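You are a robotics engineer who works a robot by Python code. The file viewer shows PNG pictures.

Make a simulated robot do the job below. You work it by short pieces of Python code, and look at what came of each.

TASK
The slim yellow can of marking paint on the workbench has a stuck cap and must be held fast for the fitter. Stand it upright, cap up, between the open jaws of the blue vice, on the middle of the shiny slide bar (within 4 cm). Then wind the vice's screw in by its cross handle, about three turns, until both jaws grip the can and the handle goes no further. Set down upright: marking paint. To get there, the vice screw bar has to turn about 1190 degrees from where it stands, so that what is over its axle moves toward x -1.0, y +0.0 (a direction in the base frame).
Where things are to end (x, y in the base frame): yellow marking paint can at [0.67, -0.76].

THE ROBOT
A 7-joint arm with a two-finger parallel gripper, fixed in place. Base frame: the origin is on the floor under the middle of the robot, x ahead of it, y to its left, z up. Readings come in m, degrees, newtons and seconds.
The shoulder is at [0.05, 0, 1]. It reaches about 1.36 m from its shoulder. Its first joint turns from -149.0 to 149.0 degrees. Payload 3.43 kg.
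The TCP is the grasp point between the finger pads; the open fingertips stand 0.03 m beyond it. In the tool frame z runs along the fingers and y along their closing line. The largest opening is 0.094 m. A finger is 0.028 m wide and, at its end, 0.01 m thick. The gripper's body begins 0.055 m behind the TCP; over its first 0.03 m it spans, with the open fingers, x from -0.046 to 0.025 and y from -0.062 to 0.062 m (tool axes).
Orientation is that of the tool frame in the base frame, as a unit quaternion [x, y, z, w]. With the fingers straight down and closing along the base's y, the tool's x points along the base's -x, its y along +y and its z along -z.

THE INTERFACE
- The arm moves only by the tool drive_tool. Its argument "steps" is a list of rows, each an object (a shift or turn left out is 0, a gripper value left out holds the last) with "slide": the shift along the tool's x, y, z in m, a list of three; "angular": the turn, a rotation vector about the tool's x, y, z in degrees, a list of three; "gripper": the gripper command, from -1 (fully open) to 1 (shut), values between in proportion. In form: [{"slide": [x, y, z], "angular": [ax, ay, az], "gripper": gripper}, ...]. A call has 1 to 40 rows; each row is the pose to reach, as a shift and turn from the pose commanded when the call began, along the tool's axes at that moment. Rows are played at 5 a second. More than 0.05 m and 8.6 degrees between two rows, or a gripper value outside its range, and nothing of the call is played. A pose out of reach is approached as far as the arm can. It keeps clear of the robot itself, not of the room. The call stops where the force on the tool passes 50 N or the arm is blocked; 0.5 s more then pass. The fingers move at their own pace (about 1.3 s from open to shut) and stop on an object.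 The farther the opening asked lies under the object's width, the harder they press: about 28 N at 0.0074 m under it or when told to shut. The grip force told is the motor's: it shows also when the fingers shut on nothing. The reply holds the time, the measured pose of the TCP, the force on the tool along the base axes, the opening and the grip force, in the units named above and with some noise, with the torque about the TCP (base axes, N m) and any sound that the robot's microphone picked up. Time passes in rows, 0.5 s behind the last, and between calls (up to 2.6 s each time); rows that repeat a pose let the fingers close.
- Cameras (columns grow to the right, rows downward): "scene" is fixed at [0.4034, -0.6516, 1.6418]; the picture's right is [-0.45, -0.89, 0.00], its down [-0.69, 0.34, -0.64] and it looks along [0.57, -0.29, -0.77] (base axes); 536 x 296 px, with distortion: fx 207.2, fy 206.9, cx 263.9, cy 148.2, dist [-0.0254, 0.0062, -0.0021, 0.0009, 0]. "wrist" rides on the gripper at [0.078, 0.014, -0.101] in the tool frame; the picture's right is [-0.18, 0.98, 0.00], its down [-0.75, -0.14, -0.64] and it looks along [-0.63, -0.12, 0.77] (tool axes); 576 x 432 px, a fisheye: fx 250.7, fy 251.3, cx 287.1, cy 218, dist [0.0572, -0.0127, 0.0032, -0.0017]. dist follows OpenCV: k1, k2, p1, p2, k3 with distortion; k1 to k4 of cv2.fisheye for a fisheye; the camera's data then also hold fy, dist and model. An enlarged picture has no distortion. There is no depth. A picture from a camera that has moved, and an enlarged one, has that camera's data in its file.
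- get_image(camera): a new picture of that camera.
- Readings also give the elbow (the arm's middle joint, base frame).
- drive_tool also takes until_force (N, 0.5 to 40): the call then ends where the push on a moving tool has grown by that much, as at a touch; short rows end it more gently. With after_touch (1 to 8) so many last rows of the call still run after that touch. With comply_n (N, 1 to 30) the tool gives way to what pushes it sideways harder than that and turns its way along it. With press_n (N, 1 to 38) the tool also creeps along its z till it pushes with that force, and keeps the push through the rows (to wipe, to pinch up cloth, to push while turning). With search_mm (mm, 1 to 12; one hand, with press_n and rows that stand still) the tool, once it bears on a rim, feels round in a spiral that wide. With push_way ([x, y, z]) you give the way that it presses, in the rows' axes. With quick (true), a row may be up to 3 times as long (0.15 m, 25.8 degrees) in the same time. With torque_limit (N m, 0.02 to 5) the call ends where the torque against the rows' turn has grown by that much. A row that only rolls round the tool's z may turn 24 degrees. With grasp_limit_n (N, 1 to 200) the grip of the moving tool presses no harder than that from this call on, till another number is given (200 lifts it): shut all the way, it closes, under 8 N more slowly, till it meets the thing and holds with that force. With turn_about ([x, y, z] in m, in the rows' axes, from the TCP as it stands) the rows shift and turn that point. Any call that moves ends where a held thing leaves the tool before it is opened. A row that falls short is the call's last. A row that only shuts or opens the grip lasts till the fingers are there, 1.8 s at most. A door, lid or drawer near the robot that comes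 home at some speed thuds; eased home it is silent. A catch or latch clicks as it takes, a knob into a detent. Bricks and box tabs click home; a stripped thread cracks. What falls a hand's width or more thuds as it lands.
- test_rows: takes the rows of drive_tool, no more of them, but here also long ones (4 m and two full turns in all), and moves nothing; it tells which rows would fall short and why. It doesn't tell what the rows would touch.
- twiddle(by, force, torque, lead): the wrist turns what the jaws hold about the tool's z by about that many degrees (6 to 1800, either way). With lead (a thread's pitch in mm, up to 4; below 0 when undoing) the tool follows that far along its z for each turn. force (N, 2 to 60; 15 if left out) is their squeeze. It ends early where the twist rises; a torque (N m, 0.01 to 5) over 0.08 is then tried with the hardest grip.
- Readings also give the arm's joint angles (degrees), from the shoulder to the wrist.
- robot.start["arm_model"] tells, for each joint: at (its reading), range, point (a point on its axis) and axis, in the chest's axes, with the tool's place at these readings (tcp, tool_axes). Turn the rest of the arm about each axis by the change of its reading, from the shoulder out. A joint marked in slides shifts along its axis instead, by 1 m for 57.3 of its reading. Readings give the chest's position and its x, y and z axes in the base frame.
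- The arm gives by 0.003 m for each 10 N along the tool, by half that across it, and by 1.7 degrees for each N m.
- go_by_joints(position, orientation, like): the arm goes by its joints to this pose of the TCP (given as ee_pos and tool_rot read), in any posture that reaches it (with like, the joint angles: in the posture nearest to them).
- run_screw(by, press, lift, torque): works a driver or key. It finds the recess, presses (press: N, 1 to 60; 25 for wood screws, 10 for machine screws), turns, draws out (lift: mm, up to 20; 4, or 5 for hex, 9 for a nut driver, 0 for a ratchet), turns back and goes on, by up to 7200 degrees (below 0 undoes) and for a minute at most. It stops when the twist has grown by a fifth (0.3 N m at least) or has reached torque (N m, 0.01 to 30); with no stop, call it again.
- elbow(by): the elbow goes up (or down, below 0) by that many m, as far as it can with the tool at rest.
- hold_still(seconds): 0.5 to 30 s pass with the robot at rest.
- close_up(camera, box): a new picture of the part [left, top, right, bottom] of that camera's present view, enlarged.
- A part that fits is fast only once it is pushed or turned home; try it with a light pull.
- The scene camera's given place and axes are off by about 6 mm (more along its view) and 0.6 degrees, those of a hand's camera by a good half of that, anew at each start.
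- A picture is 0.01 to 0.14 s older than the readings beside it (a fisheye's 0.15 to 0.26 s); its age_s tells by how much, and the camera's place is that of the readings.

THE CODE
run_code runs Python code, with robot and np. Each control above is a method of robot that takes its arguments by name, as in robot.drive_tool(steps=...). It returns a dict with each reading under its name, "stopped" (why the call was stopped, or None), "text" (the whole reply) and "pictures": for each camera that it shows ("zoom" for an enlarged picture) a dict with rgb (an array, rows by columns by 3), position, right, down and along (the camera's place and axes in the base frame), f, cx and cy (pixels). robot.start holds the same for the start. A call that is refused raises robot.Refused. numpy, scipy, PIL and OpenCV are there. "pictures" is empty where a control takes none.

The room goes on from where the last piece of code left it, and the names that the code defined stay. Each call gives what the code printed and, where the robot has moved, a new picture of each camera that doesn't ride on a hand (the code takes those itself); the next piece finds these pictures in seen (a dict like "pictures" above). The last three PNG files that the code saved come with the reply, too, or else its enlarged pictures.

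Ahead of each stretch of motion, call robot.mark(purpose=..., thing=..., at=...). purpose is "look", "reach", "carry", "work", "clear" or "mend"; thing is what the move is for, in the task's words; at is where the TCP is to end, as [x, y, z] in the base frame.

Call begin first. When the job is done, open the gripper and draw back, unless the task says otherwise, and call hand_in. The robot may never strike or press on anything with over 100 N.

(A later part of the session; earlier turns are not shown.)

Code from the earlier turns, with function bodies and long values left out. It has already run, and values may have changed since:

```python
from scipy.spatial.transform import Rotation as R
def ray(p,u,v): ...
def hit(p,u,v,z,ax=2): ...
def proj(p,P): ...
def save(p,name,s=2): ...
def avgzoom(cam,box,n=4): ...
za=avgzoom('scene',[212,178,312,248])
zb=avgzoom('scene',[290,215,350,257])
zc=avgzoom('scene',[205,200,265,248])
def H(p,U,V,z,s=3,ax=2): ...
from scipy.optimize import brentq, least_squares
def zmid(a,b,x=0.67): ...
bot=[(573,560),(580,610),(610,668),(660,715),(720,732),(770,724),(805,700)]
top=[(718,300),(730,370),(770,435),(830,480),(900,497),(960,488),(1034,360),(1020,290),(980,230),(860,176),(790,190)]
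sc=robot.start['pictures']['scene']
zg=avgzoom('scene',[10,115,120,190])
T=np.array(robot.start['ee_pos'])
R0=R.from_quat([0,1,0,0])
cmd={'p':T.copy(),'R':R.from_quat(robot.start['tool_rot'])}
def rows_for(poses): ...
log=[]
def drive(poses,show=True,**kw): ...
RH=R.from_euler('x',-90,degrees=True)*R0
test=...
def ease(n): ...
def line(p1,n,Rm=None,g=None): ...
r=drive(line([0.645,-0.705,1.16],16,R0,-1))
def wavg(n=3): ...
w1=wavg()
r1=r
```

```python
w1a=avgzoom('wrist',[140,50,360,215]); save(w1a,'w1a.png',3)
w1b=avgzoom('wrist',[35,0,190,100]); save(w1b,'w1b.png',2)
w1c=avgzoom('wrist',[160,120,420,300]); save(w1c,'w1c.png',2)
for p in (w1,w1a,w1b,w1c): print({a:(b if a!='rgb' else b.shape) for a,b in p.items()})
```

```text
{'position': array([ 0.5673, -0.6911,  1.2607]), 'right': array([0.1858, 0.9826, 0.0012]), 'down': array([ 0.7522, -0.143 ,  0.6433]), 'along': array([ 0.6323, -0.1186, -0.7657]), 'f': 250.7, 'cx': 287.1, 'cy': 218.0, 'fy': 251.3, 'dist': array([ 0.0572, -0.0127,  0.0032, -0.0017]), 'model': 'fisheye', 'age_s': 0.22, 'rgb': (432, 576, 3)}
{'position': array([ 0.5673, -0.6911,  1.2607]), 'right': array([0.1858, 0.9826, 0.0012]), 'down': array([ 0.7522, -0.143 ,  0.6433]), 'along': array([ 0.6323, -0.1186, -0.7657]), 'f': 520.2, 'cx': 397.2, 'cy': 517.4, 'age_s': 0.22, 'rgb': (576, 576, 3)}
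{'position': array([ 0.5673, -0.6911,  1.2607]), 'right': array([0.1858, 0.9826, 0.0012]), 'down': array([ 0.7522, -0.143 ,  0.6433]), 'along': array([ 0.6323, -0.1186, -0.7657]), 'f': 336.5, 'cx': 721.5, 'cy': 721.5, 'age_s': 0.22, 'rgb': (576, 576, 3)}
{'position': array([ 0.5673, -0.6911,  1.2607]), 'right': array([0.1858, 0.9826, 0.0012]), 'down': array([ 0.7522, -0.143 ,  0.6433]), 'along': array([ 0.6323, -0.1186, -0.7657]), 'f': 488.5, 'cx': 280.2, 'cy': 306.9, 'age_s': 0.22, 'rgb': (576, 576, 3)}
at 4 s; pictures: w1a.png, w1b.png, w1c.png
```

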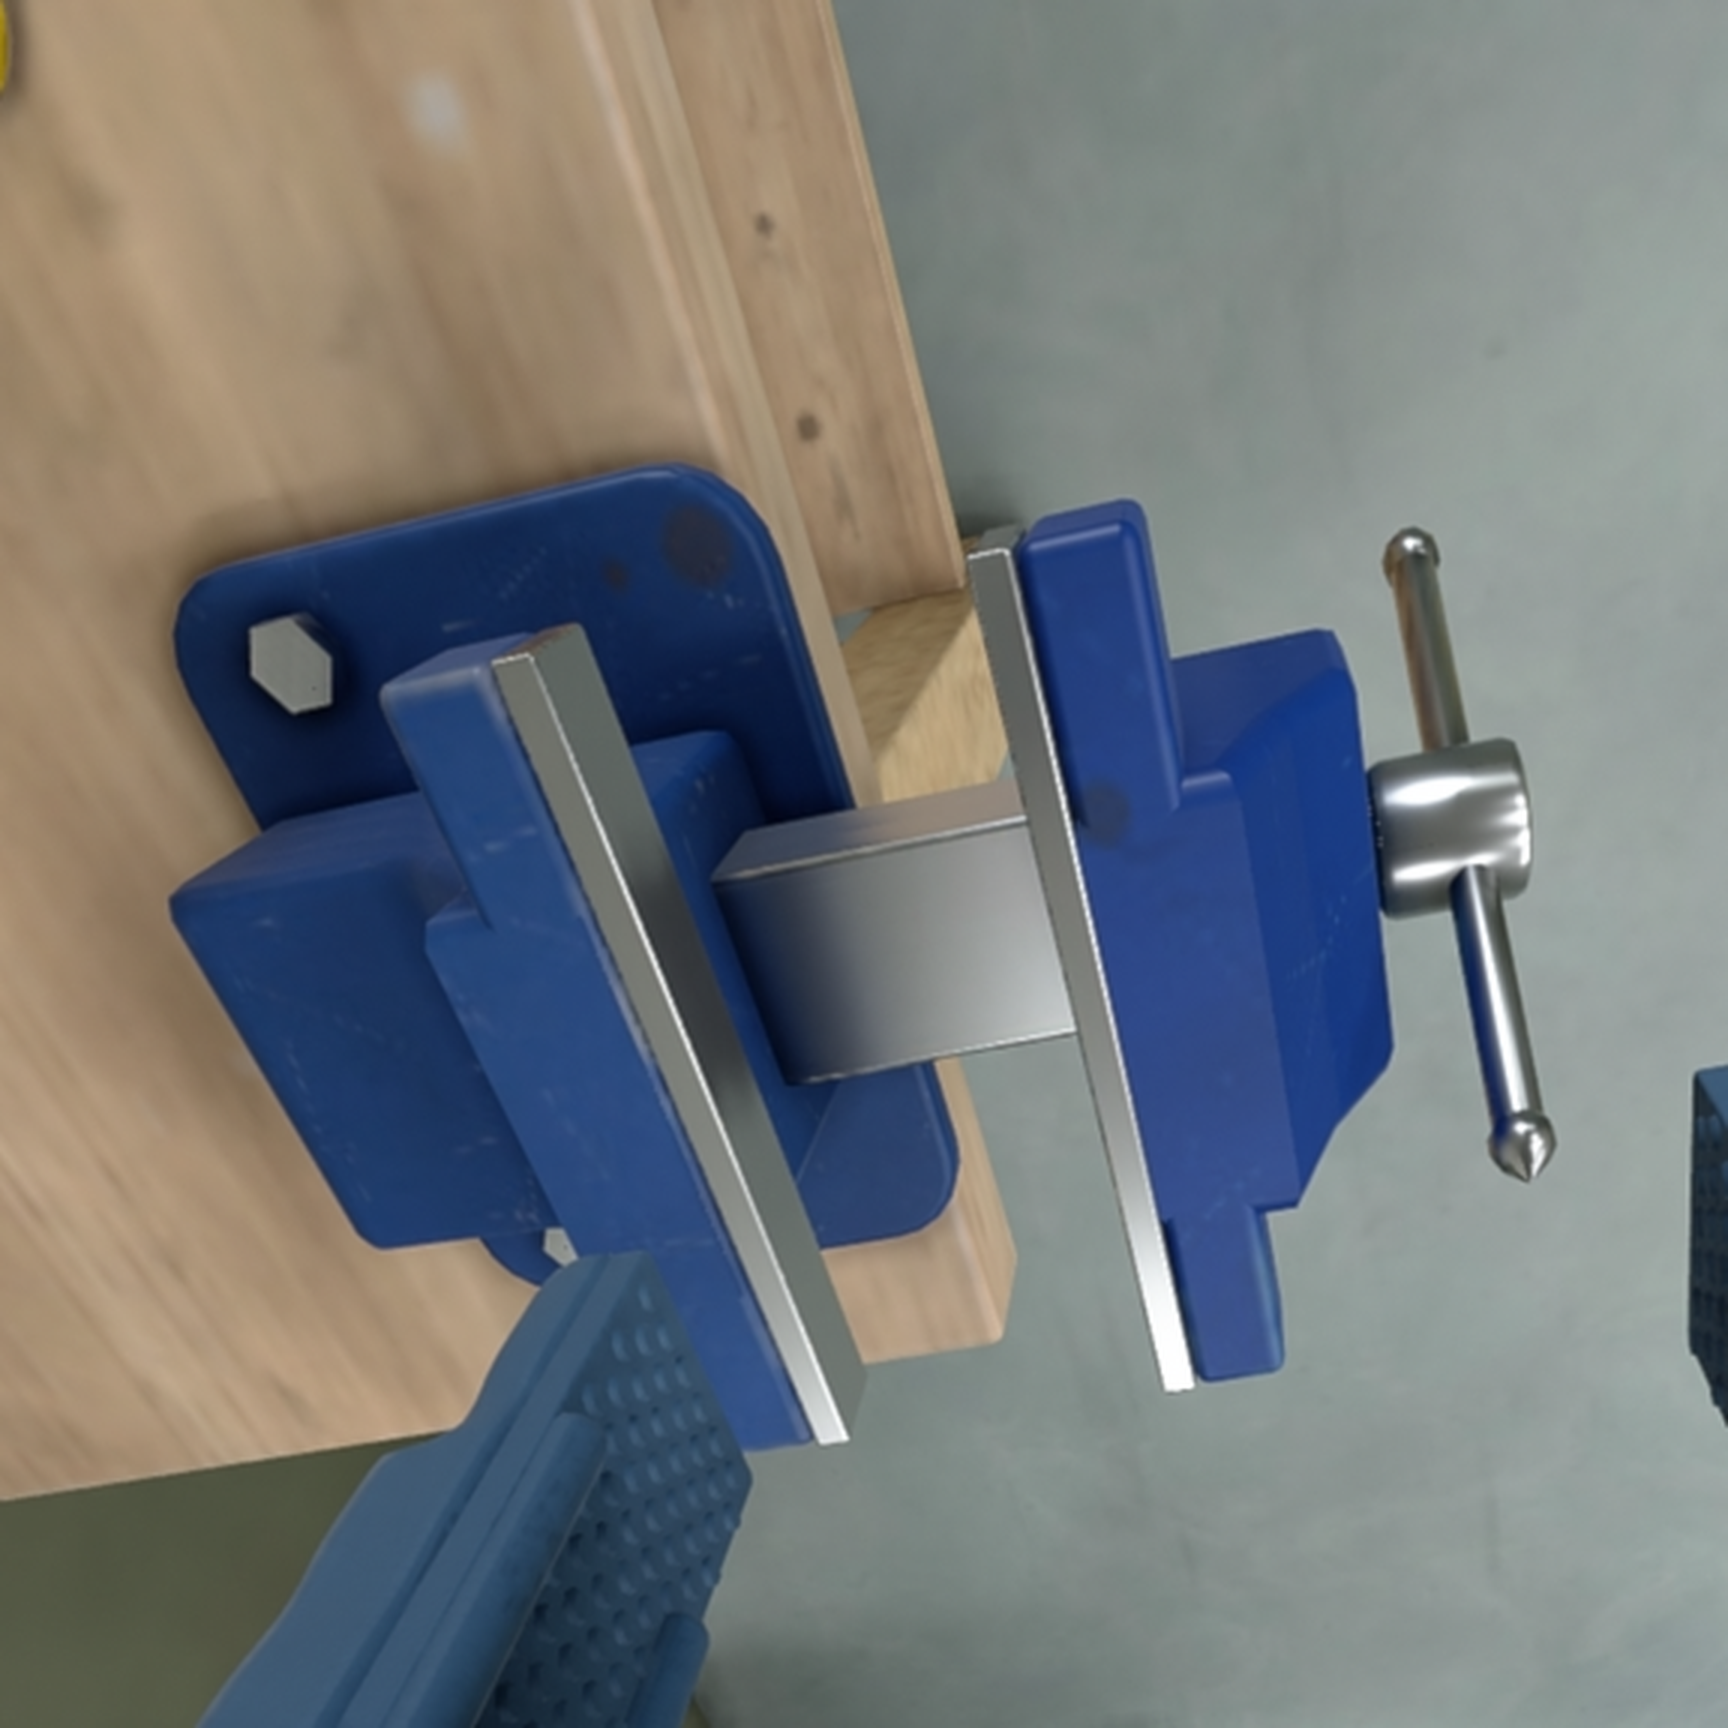

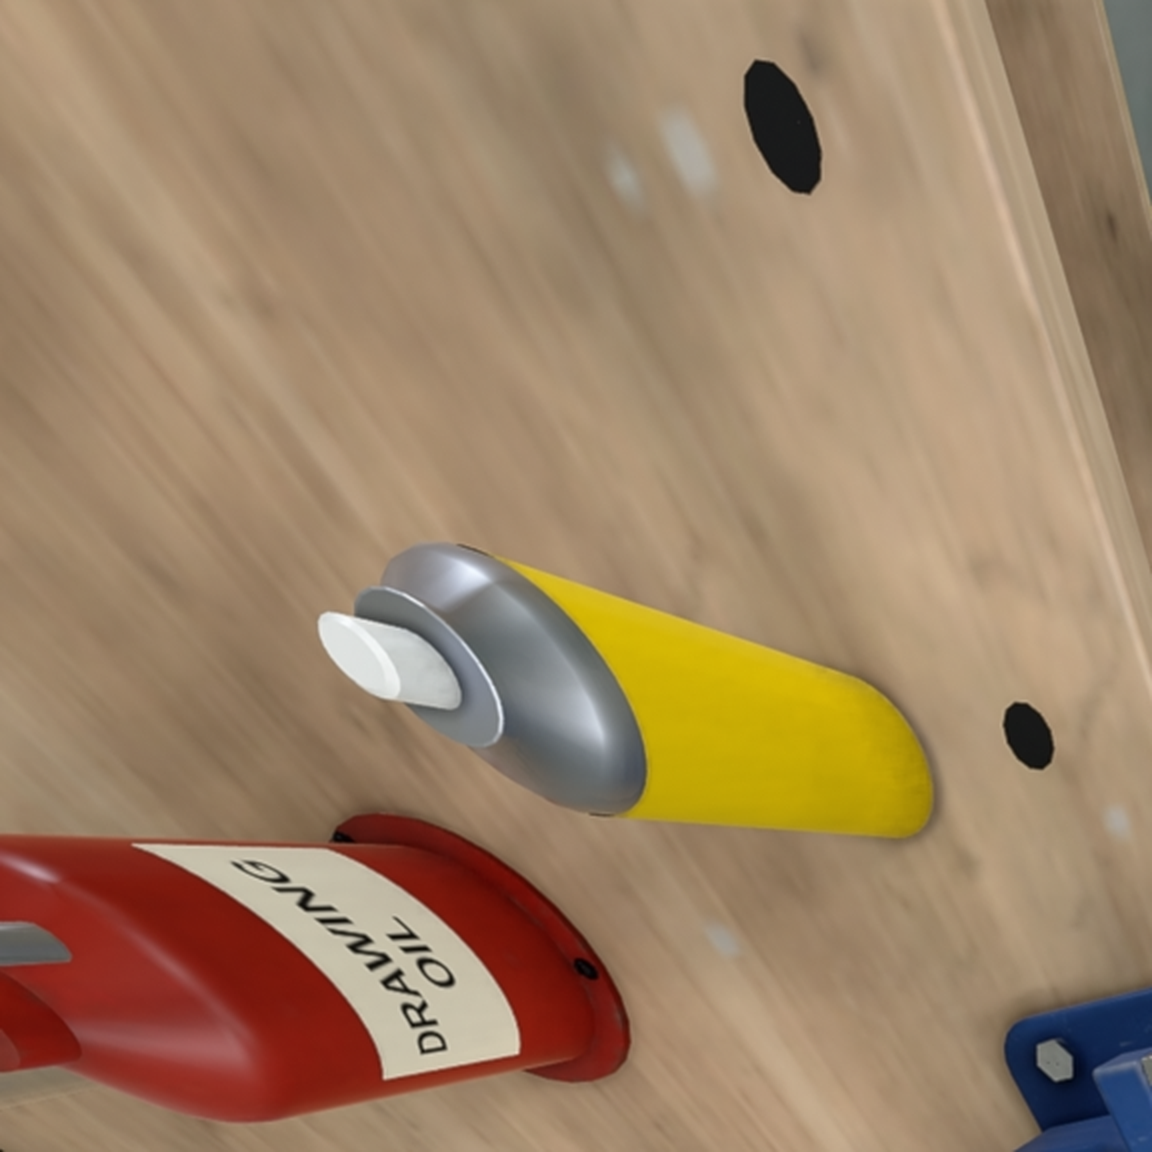

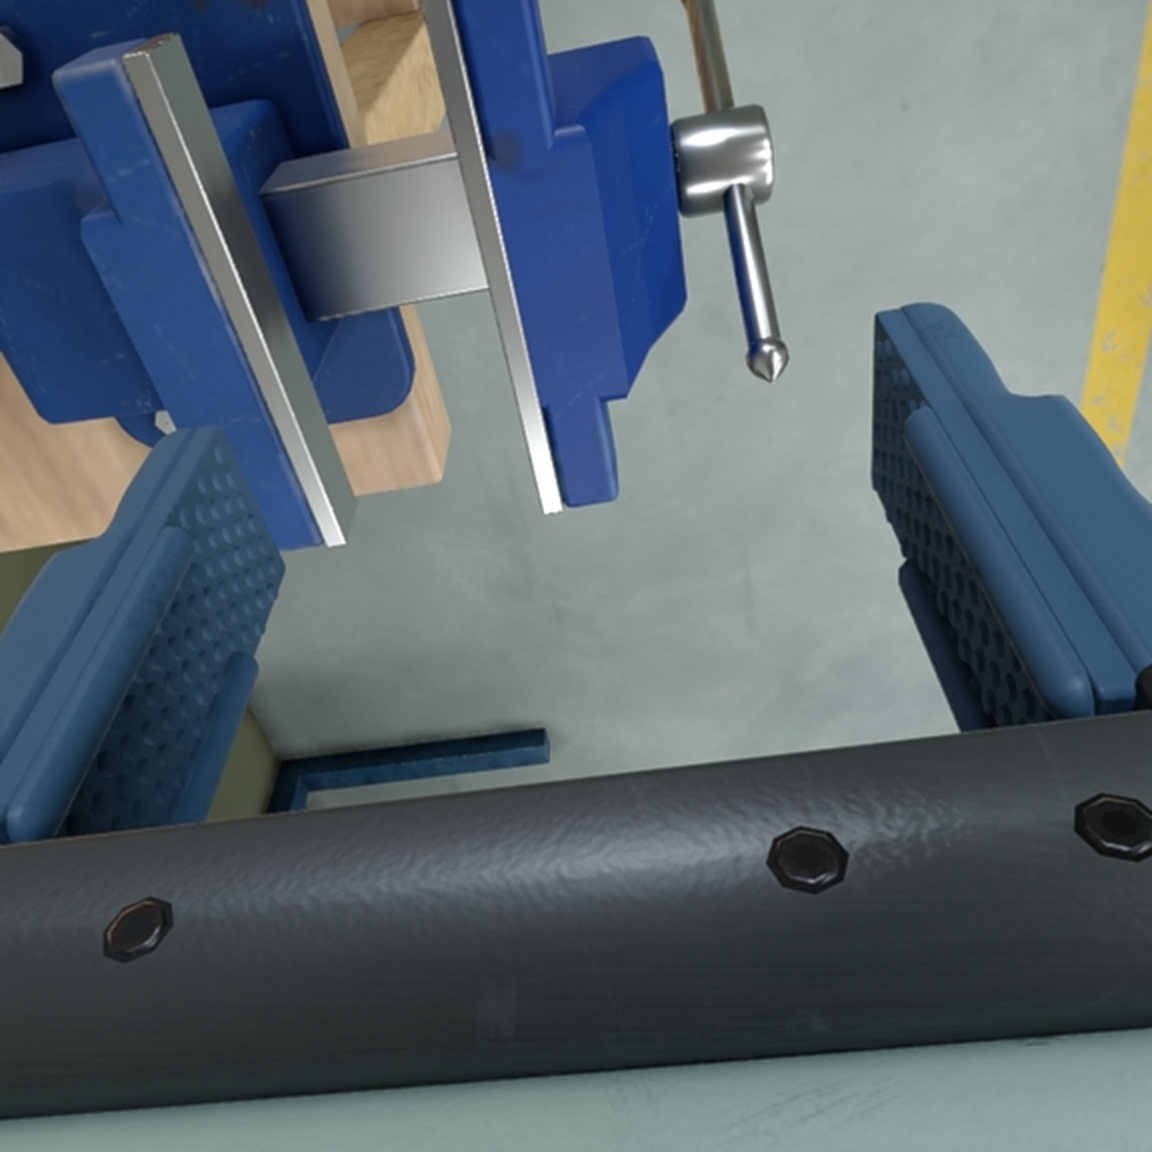

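```python
def px(U,V,s): return np.array([(U+.5)/s-.5,(V+.5)/s-.5])
def tag(p,r):
    p['Rt']=R.from_quat(r['tool_rot']); p['T']=np.array(r['ee_pos']); return p
for p in (w1,w1a,w1b,w1c): tag(p,r1)
def corr(p,c):
    q=dict(p)
    if 'Rt' in p:
        dp=p['Rt'].apply(c[6:9]); dR=R.from_rotvec(p['Rt'].apply(c[9:12]))
    else:
        dp=c[0:3]; dR=R.from_rotvec(c[3:6])
    q['position']=p['position']+dp
    for k in ('right','down','along'): q[k]=dR.apply(p[k])
    return q
obs={'fj_near':[(za,px(946,502,3)),(w1a,px(530,656,3))],
'fj_far':[(za,px(712,64,3)),(w1a,px(848,1440,3))],
'mj_near':[(za,px(714,620,3)),(w1a,px(970,555,3))],
'mj_far':[(za,px(498,158,3)),(w1a,px(1166,1390,3))],
'bolt':[(za,px(1199,490,3)),(w1a,px(291,666,3))],
'ball_up':[(zc,px(552,168,3)),(w1a,px(1522,1144,3))],
'ball_dn':[(zc,px(780,770,3)),(w1a,px(1411,558,3))],
'nozzle':[(zb,px(928,248,3)),(w1b,px(357,655,2))],
'hole':[(zb,px(367,746,3)),(w1b,px(1029,736,2))],
'spot':[(zb,px(1076,110,3)),(w1b,px(722,939,2))],
'spot2':[(zb,px(160,640,3)),(w1b,px(1117,822,2))]}
Rs=R.from_quat(robot.start['tool_rot'])
tips=[(w1c,w1c['T'],w1c['Rt'],1,-1,px(220,425,2)),(w1c,w1c['T'],w1c['Rt'],-1,-1,px(285,567,2)),(w1c,w1c['T'],w1c['Rt'],1,1,px(876,313,2)),(w1c,w1c['T'],w1c['Rt'],-1,1,px(873,485,2)),
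(zg,T,Rs,-1,1,px(790,650,3)),(zg,T,Rs,1,1,px(777,733,3))]
def tri(o,c=np.zeros(12)):
    A=np.zeros((3,3));b=np.zeros(3)
    for p,uv in o:
        O,d=ray(corr(p,c),*uv); M=np.eye(3)-np.outer(d,d); A+=M;b+=M@O
    return np.linalg.solve(A,b)
def BA():
    ks=list(obs)
    def res(x):
        c=x[:12]; hw,tz,hy=x[12:15]; P=dict(zip(ks,x[15:].reshape(-1,3)))
        out=[c[0:3]/0.005,c[3:6]/np.radians(0.4),c[6:9]/0.0025,c[9:12]/np.radians(0.25),[(hw-0.0135)/0.001,(tz-0.03)/0.001,(hy-0.047)/0.0007]]
        for k in ks:
            for p,uv in obs[k]: out.append((proj(corr(p,c),P[k])[0]-uv)/0.8)
        for p,Tt,Rt,sx,sy,uv in tips:
            out.append((proj(corr(p,c),Tt+Rt.apply([sx*hw,sy*hy,tz]))[0]-uv)/1.5)
        zs=np.array([P[k][2] for k in ('fj_near','fj_far','mj_near','mj_far')]); out.append((zs-zs.mean())/0.0003)
        zs=np.array([P[k][2] for k in ('hole','spot','spot2')]); out.append((zs-zs.mean())/0.0005)
        return np.concatenate(out)
    x0=np.r_[np.zeros(12),0.0135,0.03,0.047,np.concatenate([tri(obs[k]) for k in ks])]
    s=least_squares(res,x0,x_scale=0.001)
    sd=np.sqrt(np.diag(np.linalg.inv(s.jac.T@s.jac)))
    print('cost',s.cost,'c',s.x[:15])
    for i,k in enumerate(ks): print(k,s.x[15+3*i:18+3*i],sd[15+3*i:18+3*i],'raw',tri(obs[k]))
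    return s.x[:12],dict(zip(ks,s.x[15:].reshape(-1,3)))
C,PP=BA()
```

```text
cost 10.108679419737838 c [-0.0138 -0.0037  0.0067  0.0002  0.0022  0.0015 -0.0025  0.0007  0.0027  0.001  -0.0004 -0.0033  0.0137  0.0298  0.0475]
fj_near [ 0.5976 -0.7932  1.0011] [0.0011 0.0013 0.0033] raw [ 0.5906 -0.7744  1.0574]
fj_far [ 0.7402 -0.7931  1.0011] [0.0021 0.0014 0.0033] raw [ 0.7438 -0.7912  1.0042]
mj_near [ 0.5972 -0.7272  1.0011] [0.0011 0.0008 0.0033] raw [ 0.5869 -0.7164  1.0743]
mj_far [ 0.7399 -0.7271  1.0011] [0.002  0.0009 0.0033] raw [ 0.799  -0.7373  0.912 ]
bolt [ 0.6019 -0.8858  0.893 ] [0.0015 0.0024 0.0048] raw [ 0.5968 -0.8613  0.9475]
ball_up [ 0.708  -0.6535  0.9858] [0.0031 0.0007 0.0059] raw [ 0.7325 -0.6494  0.9477]
ball_dn [ 0.6316 -0.6526  0.8505] [0.0018 0.0009 0.0058] raw [ 0.6226 -0.6542  0.9149]
nozzle [ 0.4926 -0.9095  1.042 ] [0.0011 0.0016 0.0024] raw [ 0.4994 -0.8902  1.0671]
hole [ 0.497  -0.8451  0.8702] [0.0014 0.0017 0.0041] raw [ 0.5036 -0.8265  0.9224]
spot [ 0.5301 -1.0219  0.8702] [0.0015 0.0032 0.0041] raw [ 0.5334 -0.994   0.9096]
spot2 [ 0.527  -0.8225  0.8703] [0.0014 0.0015 0.0041] raw [ 0.5304 -0.8044  0.9295]
at 4 s; pictures: none, as the robot has not moved
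```

```python
def bez(ctrl,s):
    c=[np.array(x,float) for x in ctrl]
    while len(c)>1: c=[a+(b-a)*s for a,b in zip(c[:-1],c[1:])]
    return c[0]
robot.mark(purpose='reach',thing='yellow marking paint can',at=[0.494,-0.907,1.0])
ctrl=[cmd['p'].copy(),[0.51,-0.887,1.155],[0.494,-0.907,1.12]]
r2=drive([(bez(ctrl,s),R0,-1) for s in ease(10)])
w2=tag(wavg(),r2); save(w2,'w2.png',2)
```

```text
time_s: 6.0
ee_pos: [0.4931, -0.9068, 1.1184]
tool_rot: [0.0, 1.0, 0.0, -0.001]
contact_force: [0.4, 0.7, -0.4]
wrist_torque: [0.02, 0.0, -0.03]
grip_width: 0.0939
finger_force: 0.0
joint angles: [64.0, 107.5, 14.7, 17.4, 0.0, -107.5, -64.0]
elbow: [0.4525, -0.822, 1.2896]
joints allow a turn about the tool's z of: [230.0, -100.0]
chest position: [0.0004, 0.0003, 0.9999]
chest axes: [[1.0, 0.0, 0.0], [0.0, 1.0, 0.0], [0.0, 0.0, 1.0]]
at 6 s; pictures: scene, w2.png
```

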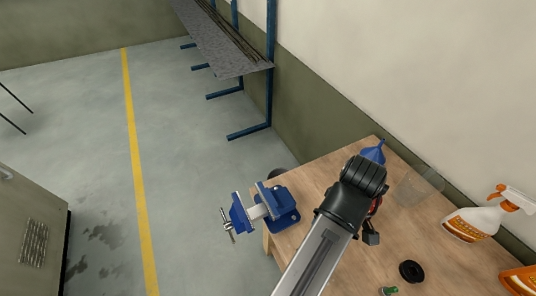

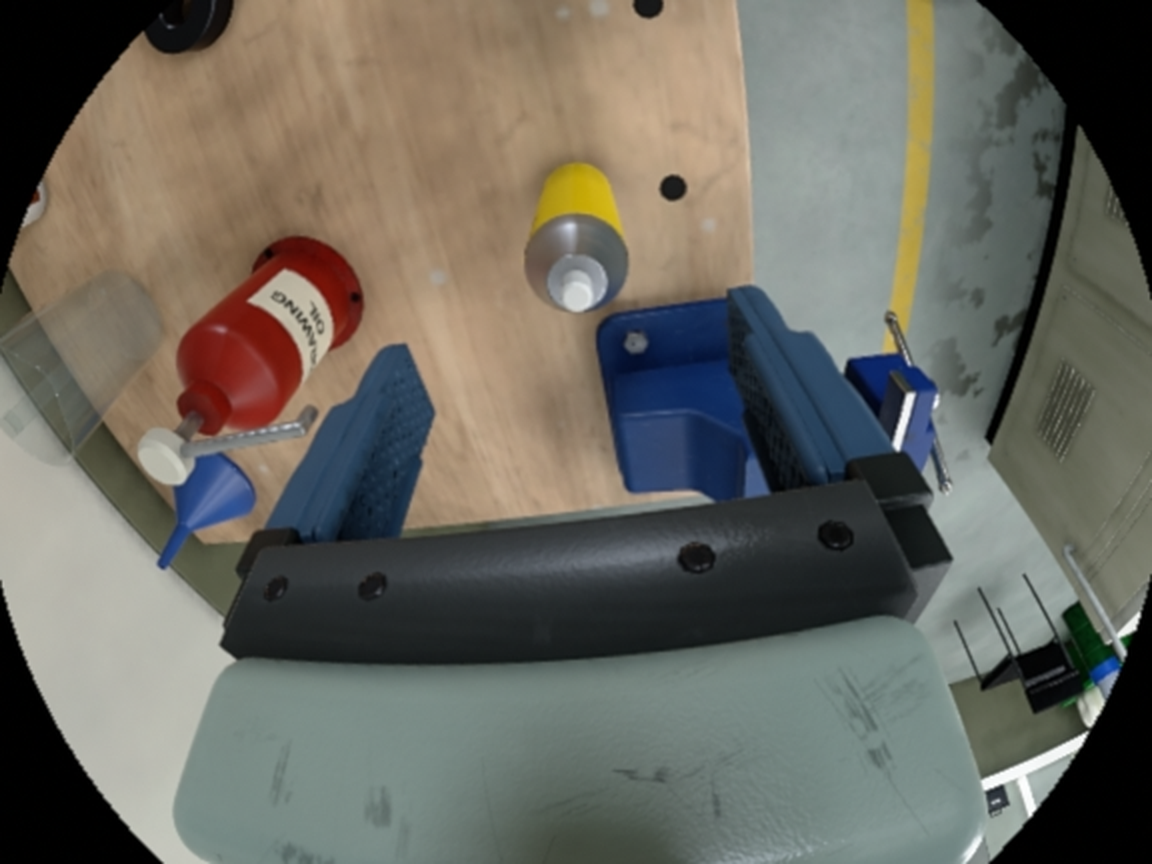

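```python
w2a=tag(avgzoom('wrist',[205,60,370,190]),r2); save(w2a,'w2a.png',3)
w2b=tag(avgzoom('wrist',[410,145,495,255]),r2); save(w2b,'w2b.png',2)
for k in PP: print(k,(proj(corr(w2a,C),PP[k])[0]+.5)*3,(proj(corr(w2b,C),PP[k])[0]+.5)*2)
```

```text
fj_near [1945.5962 1664.901 ] [-72.6975 633.214 ]
fj_far [1833.0969 2379.115 ] [-175.5952 1286.4714]
mj_near [2540.8997 1579.9628] [471.7981 555.5251]
mj_far [2271.9631 2332.8041] [ 225.8147 1244.113 ]
bolt [1101.3775 1373.8893] [-844.8639  367.0396]
ball_up [2796.1964 2062.9197] [705.3057 997.2627]
ball_dn [2446.7656 1189.5421] [385.6981 198.426 ]
nozzle [ 808.2761 1140.1816] [-1112.9496   153.2784]
hole [1297.3107  578.6842] [-665.6531 -360.2964]
spot [ 172.7947 1037.7159] [-1694.194     59.5579]
spot2 [1465.6684  774.7877] [-511.6644 -180.9299]
at 6 s; pictures: w2a.png, w2b.png
```

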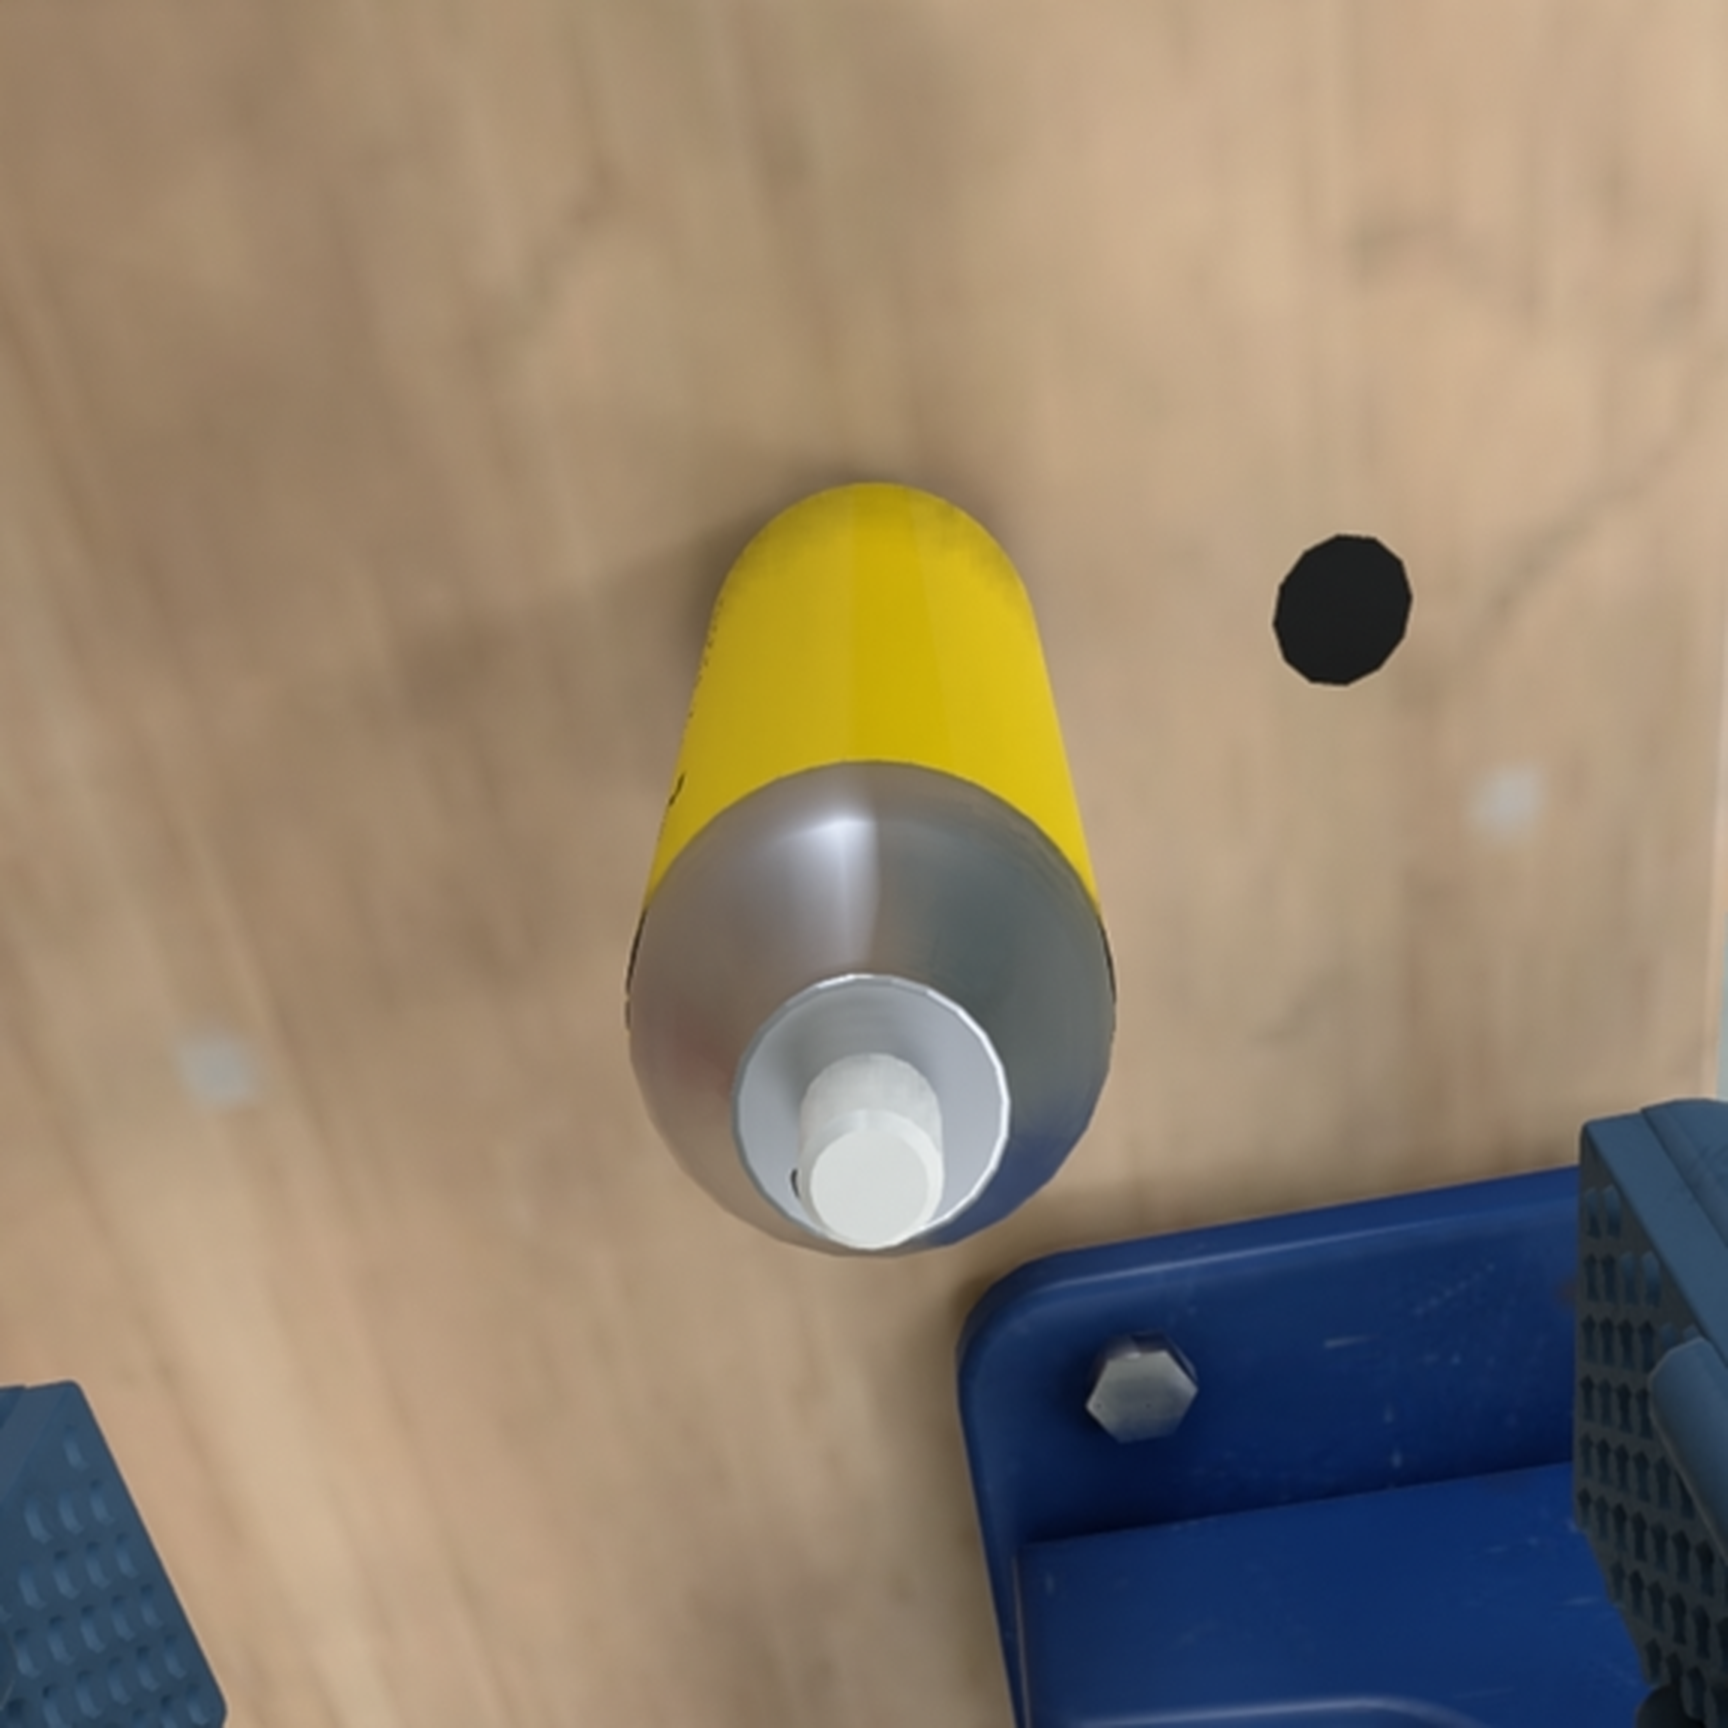

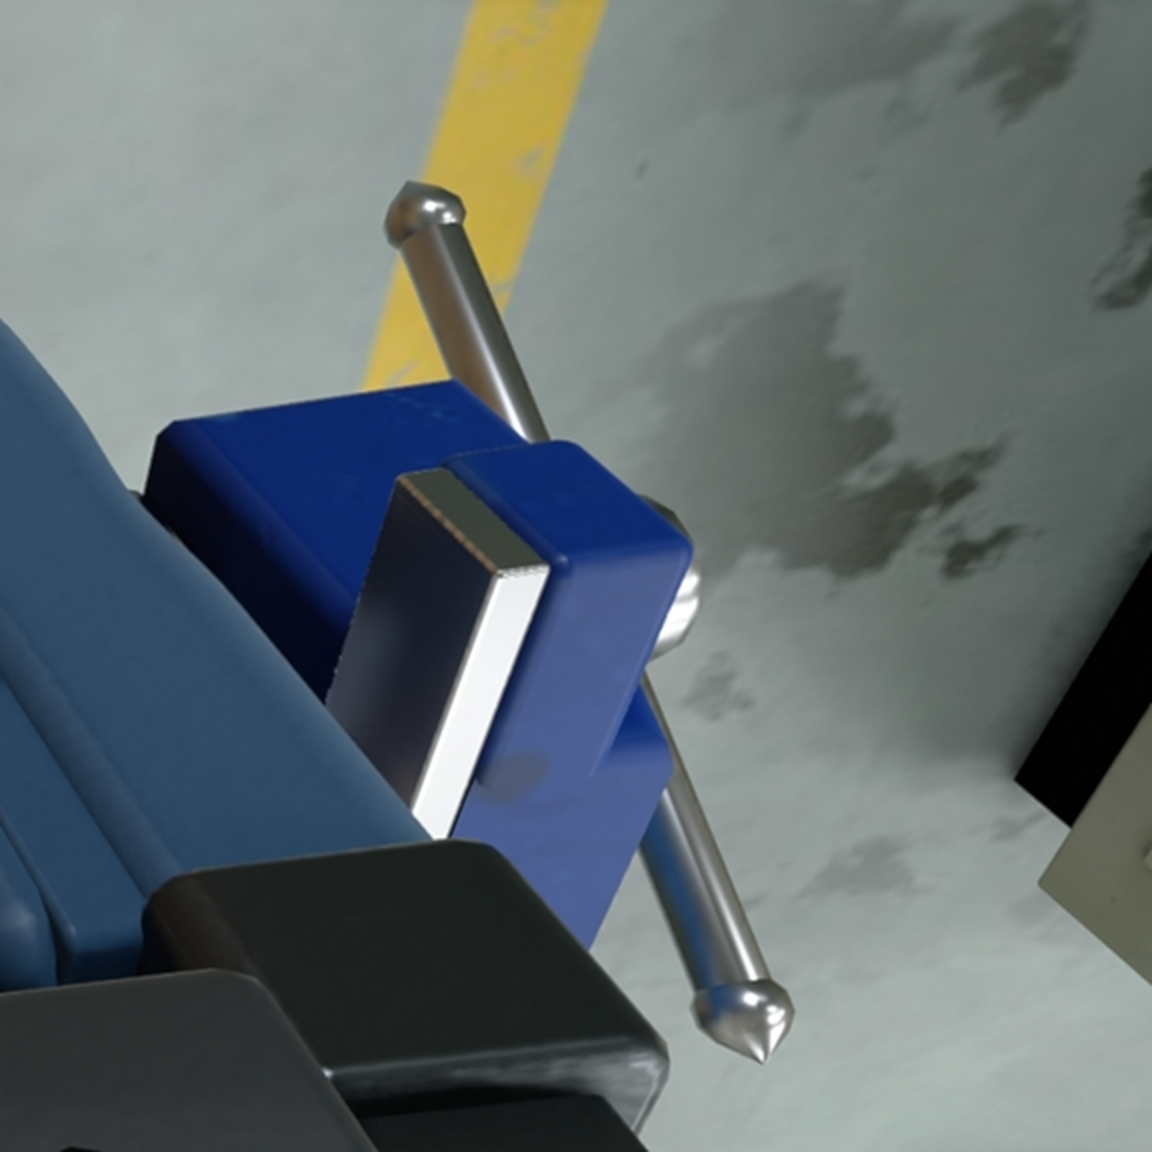

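```python
obs['nozzle'].append((w2a,px(870,1187,3)))
obs['hole'].append((w2a,px(1343,610,3)))
obs['spot'].append((w2a,px(219,1072,3)))
obs['spot2'].append((w2a,px(1510,803,3)))
obs['bolt'].append((w2a,px(1142,1396,3)))
obs['mj_near'].append((w2b,px(496,574,2)))
obs['ball_up'].append((w2b,px(744,1015,2)))
obs['ball_dn'].append((w2b,px(425,220,2)))
C,PP=BA()
zbench=PP['hole'][2]
q=corr(w2a,C)
b=[(722,585),(760,530),(810,497),(870,483),(930,494),(985,530),(1022,580)]
t=[(645,912),(690,840),(770,782),(870,760),(970,781),(1050,838),(1100,915)]
P=np.array([H(q,*a,zbench) for a in b])
def res(x):
    Q=np.array([H(q,*a,x[3]) for a in t])
    return np.r_[np.hypot(*(P[:,:2]-x[:2]).T)-x[2],np.hypot(*(Q[:,:2]-x[:2]).T)-x[2]]
s=least_squares(res,[0.5,-0.89,0.025,1.02]); print('can',s.x,np.abs(s.fun).max())
q=corr(w1a,C); xc=np.mean([PP[k][0] for k in ('fj_near','fj_far','mj_near','mj_far')])
zbar=brentq(lambda z:(H(q,870,848,z)[0]+H(q,940,1059,z)[0])/2-xc,0.8,1.1)
print('xc',xc,'bar',zbar,H(q,870,848,zbar),H(q,940,1059,zbar),H(q,712,880,zbar))
hub=(PP['ball_up']+PP['ball_dn'])/2; print('hub',hub,np.linalg.norm(PP['ball_up']-PP['ball_dn']),PP['ball_up']-hub)
for a in [(1370,768),(1515,738),(1530,890),(1388,917)]: print(H(q,*a,hub[2]))
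print('jaw plate bottom',H(q,581,625,PP['fj_near'][1],ax=1))
```

```text
cost 24.89450634804294 c [-0.015  -0.01    0.0002  0.0075 -0.0031  0.0074 -0.001   0.0006  0.0002 -0.001  -0.0005 -0.0048  0.014   0.03    0.0483]
fj_near [ 0.5958 -0.7907  1.0085] [0.0009 0.0006 0.0015] raw [ 0.5906 -0.7744  1.0574]
fj_far [ 0.7357 -0.7903  1.0084] [0.0011 0.0007 0.0015] raw [ 0.7438 -0.7912  1.0042]
mj_near [ 0.5954 -0.7261  1.0084] [0.0009 0.0004 0.0015] raw [ 0.5999 -0.725   1.007 ]
mj_far [ 0.7354 -0.7256  1.0084] [0.0011 0.0006 0.0015] raw [ 0.799  -0.7373  0.912 ]
bolt [ 0.5998 -0.8793  0.906 ] [0.0011 0.0006 0.0017] raw [ 0.6031 -0.8794  0.9051]
ball_up [ 0.702  -0.6534  0.9969] [0.001  0.0005 0.0016] raw [ 0.7099 -0.6516  0.9917]
ball_dn [ 0.6278 -0.6524  0.8672] [0.0012 0.0006 0.0017] raw [ 0.6328 -0.6516  0.8641]
nozzle [ 0.4936 -0.9044  1.0495] [0.0009 0.0003 0.0016] raw [ 0.4965 -0.9024  1.0509]
hole [ 0.498  -0.84    0.8844] [0.0011 0.0006 0.0016] raw [ 0.5008 -0.839   0.8867]
spot [ 0.5311 -1.0113  0.8845] [0.0012 0.0007 0.0017] raw [ 0.5324 -1.0089  0.8887]
spot2 [ 0.5269 -0.8179  0.8845] [0.0011 0.0006 0.0016] raw [ 0.5299 -0.8172  0.8861]
can [ 0.4946 -0.9041  0.0229  1.0126] 0.00043162364301638223
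xc 0.6655681992058828 bar 0.9462988176734128 [ 0.6444 -0.7663  0.9463] [ 0.6868 -0.7649  0.9463] [ 0.6444 -0.798   0.9463]
hub [ 0.6649 -0.6529  0.9321] 0.14944306425869017 [ 0.0371 -0.0005  0.0649]
[ 0.6513 -0.6702  0.9321]
[ 0.6511 -0.6423  0.9321]
[ 0.6798 -0.6407  0.9321]
[ 0.6799 -0.6696  0.9321]
jaw plate bottom [ 0.5959 -0.7907  0.9843]
at 6 s; pictures: none, as the robot has not moved
```

```python
robot.mark(purpose='reach',thing='yellow marking paint can',at=[0.495,-0.904,1.006])
off=np.array(r2['ee_pos'])-cmd['p']; print(off)
pg=np.array([0.4957,-0.904,1.007])
ps=[(p,Rm,-1+0.45*s) for (p,Rm,_),s in zip(line(pg,8,R0),ease(8))]
r3=drive(ps+[(pg,R0,1)])
w3=tag(wavg(),r3); save(w3,'w3.png',2)
```

```text
[-0.0009  0.0002 -0.0016]
time_s: 9.0
ee_pos: [0.4966, -0.9039, 1.0072]
tool_rot: [0.0, 1.0, 0.003, -0.002]
contact_force: [-0.7, -0.2, 0.2]
wrist_torque: [0.02, 0.03, 0.0]
grip_width: 0.0444
finger_force: 27.6
joint angles: [63.8, 101.5, 13.9, 16.5, 0.0, -101.7, -63.8]
elbow: [0.454, -0.823, 1.183]
joints allow a turn about the tool's z of: [230.0, -100.0]
chest position: [0.0004, 0.0003, 0.9999]
chest axes: [[1.0, 0.0, 0.0], [0.0, 1.0, 0.0], [0.0, 0.0, 1.0]]
at 9 s; pictures: scene, w3.png
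```

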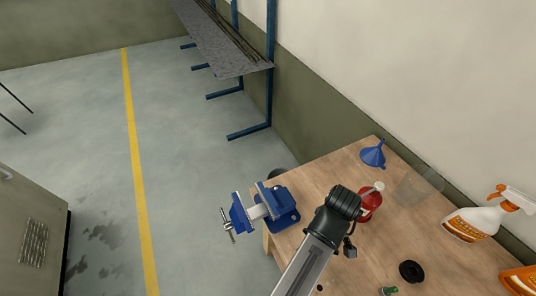

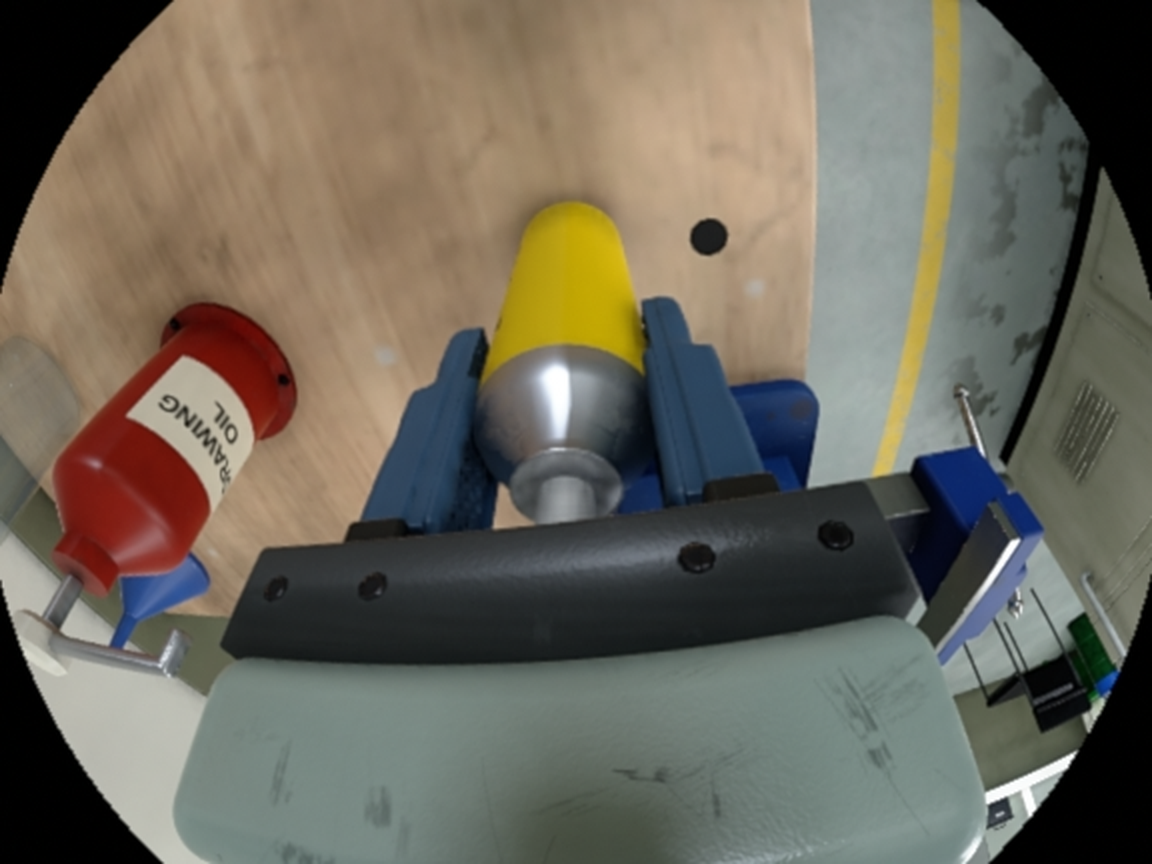

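```python
w3a=tag(avgzoom('wrist',[440,170,540,340]),r3); save(w3a,'w3a.png',2)
ctrl=[cmd['p'].copy(),[0.4957,-0.904,1.16],[0.52,-0.88,1.19],[0.667,-0.763,1.185],[0.667,-0.763,1.146]]
path=[bez(ctrl,s) for s in ease(15)]
steps=np.linalg.norm(np.diff([cmd['p']]+path,axis=0),axis=1)
low=min(p[2]-0.123 for p in [bez(ctrl,s) for s in np.linspace(0,1,200)] if p[0]>0.555)
print(steps.max(),low)
assert steps.max()<0.05 and low>1.02
robot.mark(purpose='carry',thing='yellow marking paint can',at=[0.667,-0.765,1.069])
r4=drive([(p,R0,1) for p in path])
w4=tag(wavg(),r4); save(w4,'w4.png',2)
w4a=tag(avgzoom('wrist',[190,40,420,220]),r4); save(w4a,'w4a.png',3)
```

```text
0.035658285647054595 1.023
time_s: 12.3
ee_pos: [0.6654, -0.764, 1.1442]
tool_rot: [0.0, 1.0, 0.002, -0.002]
contact_force: [0.3, 0.3, -1.6]
wrist_torque: [-0.02, 0.02, -0.02]
grip_width: 0.0444
finger_force: 27.6
joint angles: [51.1, 109.4, 14.3, 16.7, 0.0, -109.5, -51.1]
elbow: [0.6073, -0.6898, 1.311]
joints allow a turn about the tool's z of: [220.0, -120.0]
chest position: [0.0005, 0.0002, 0.9999]
chest axes: [[1.0, 0.0, -0.0001], [0.0, 1.0, 0.0001], [0.0001, -0.0001, 1.0]]
at 12 s; pictures: scene, w3a.png, w4.png, w4a.png
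```

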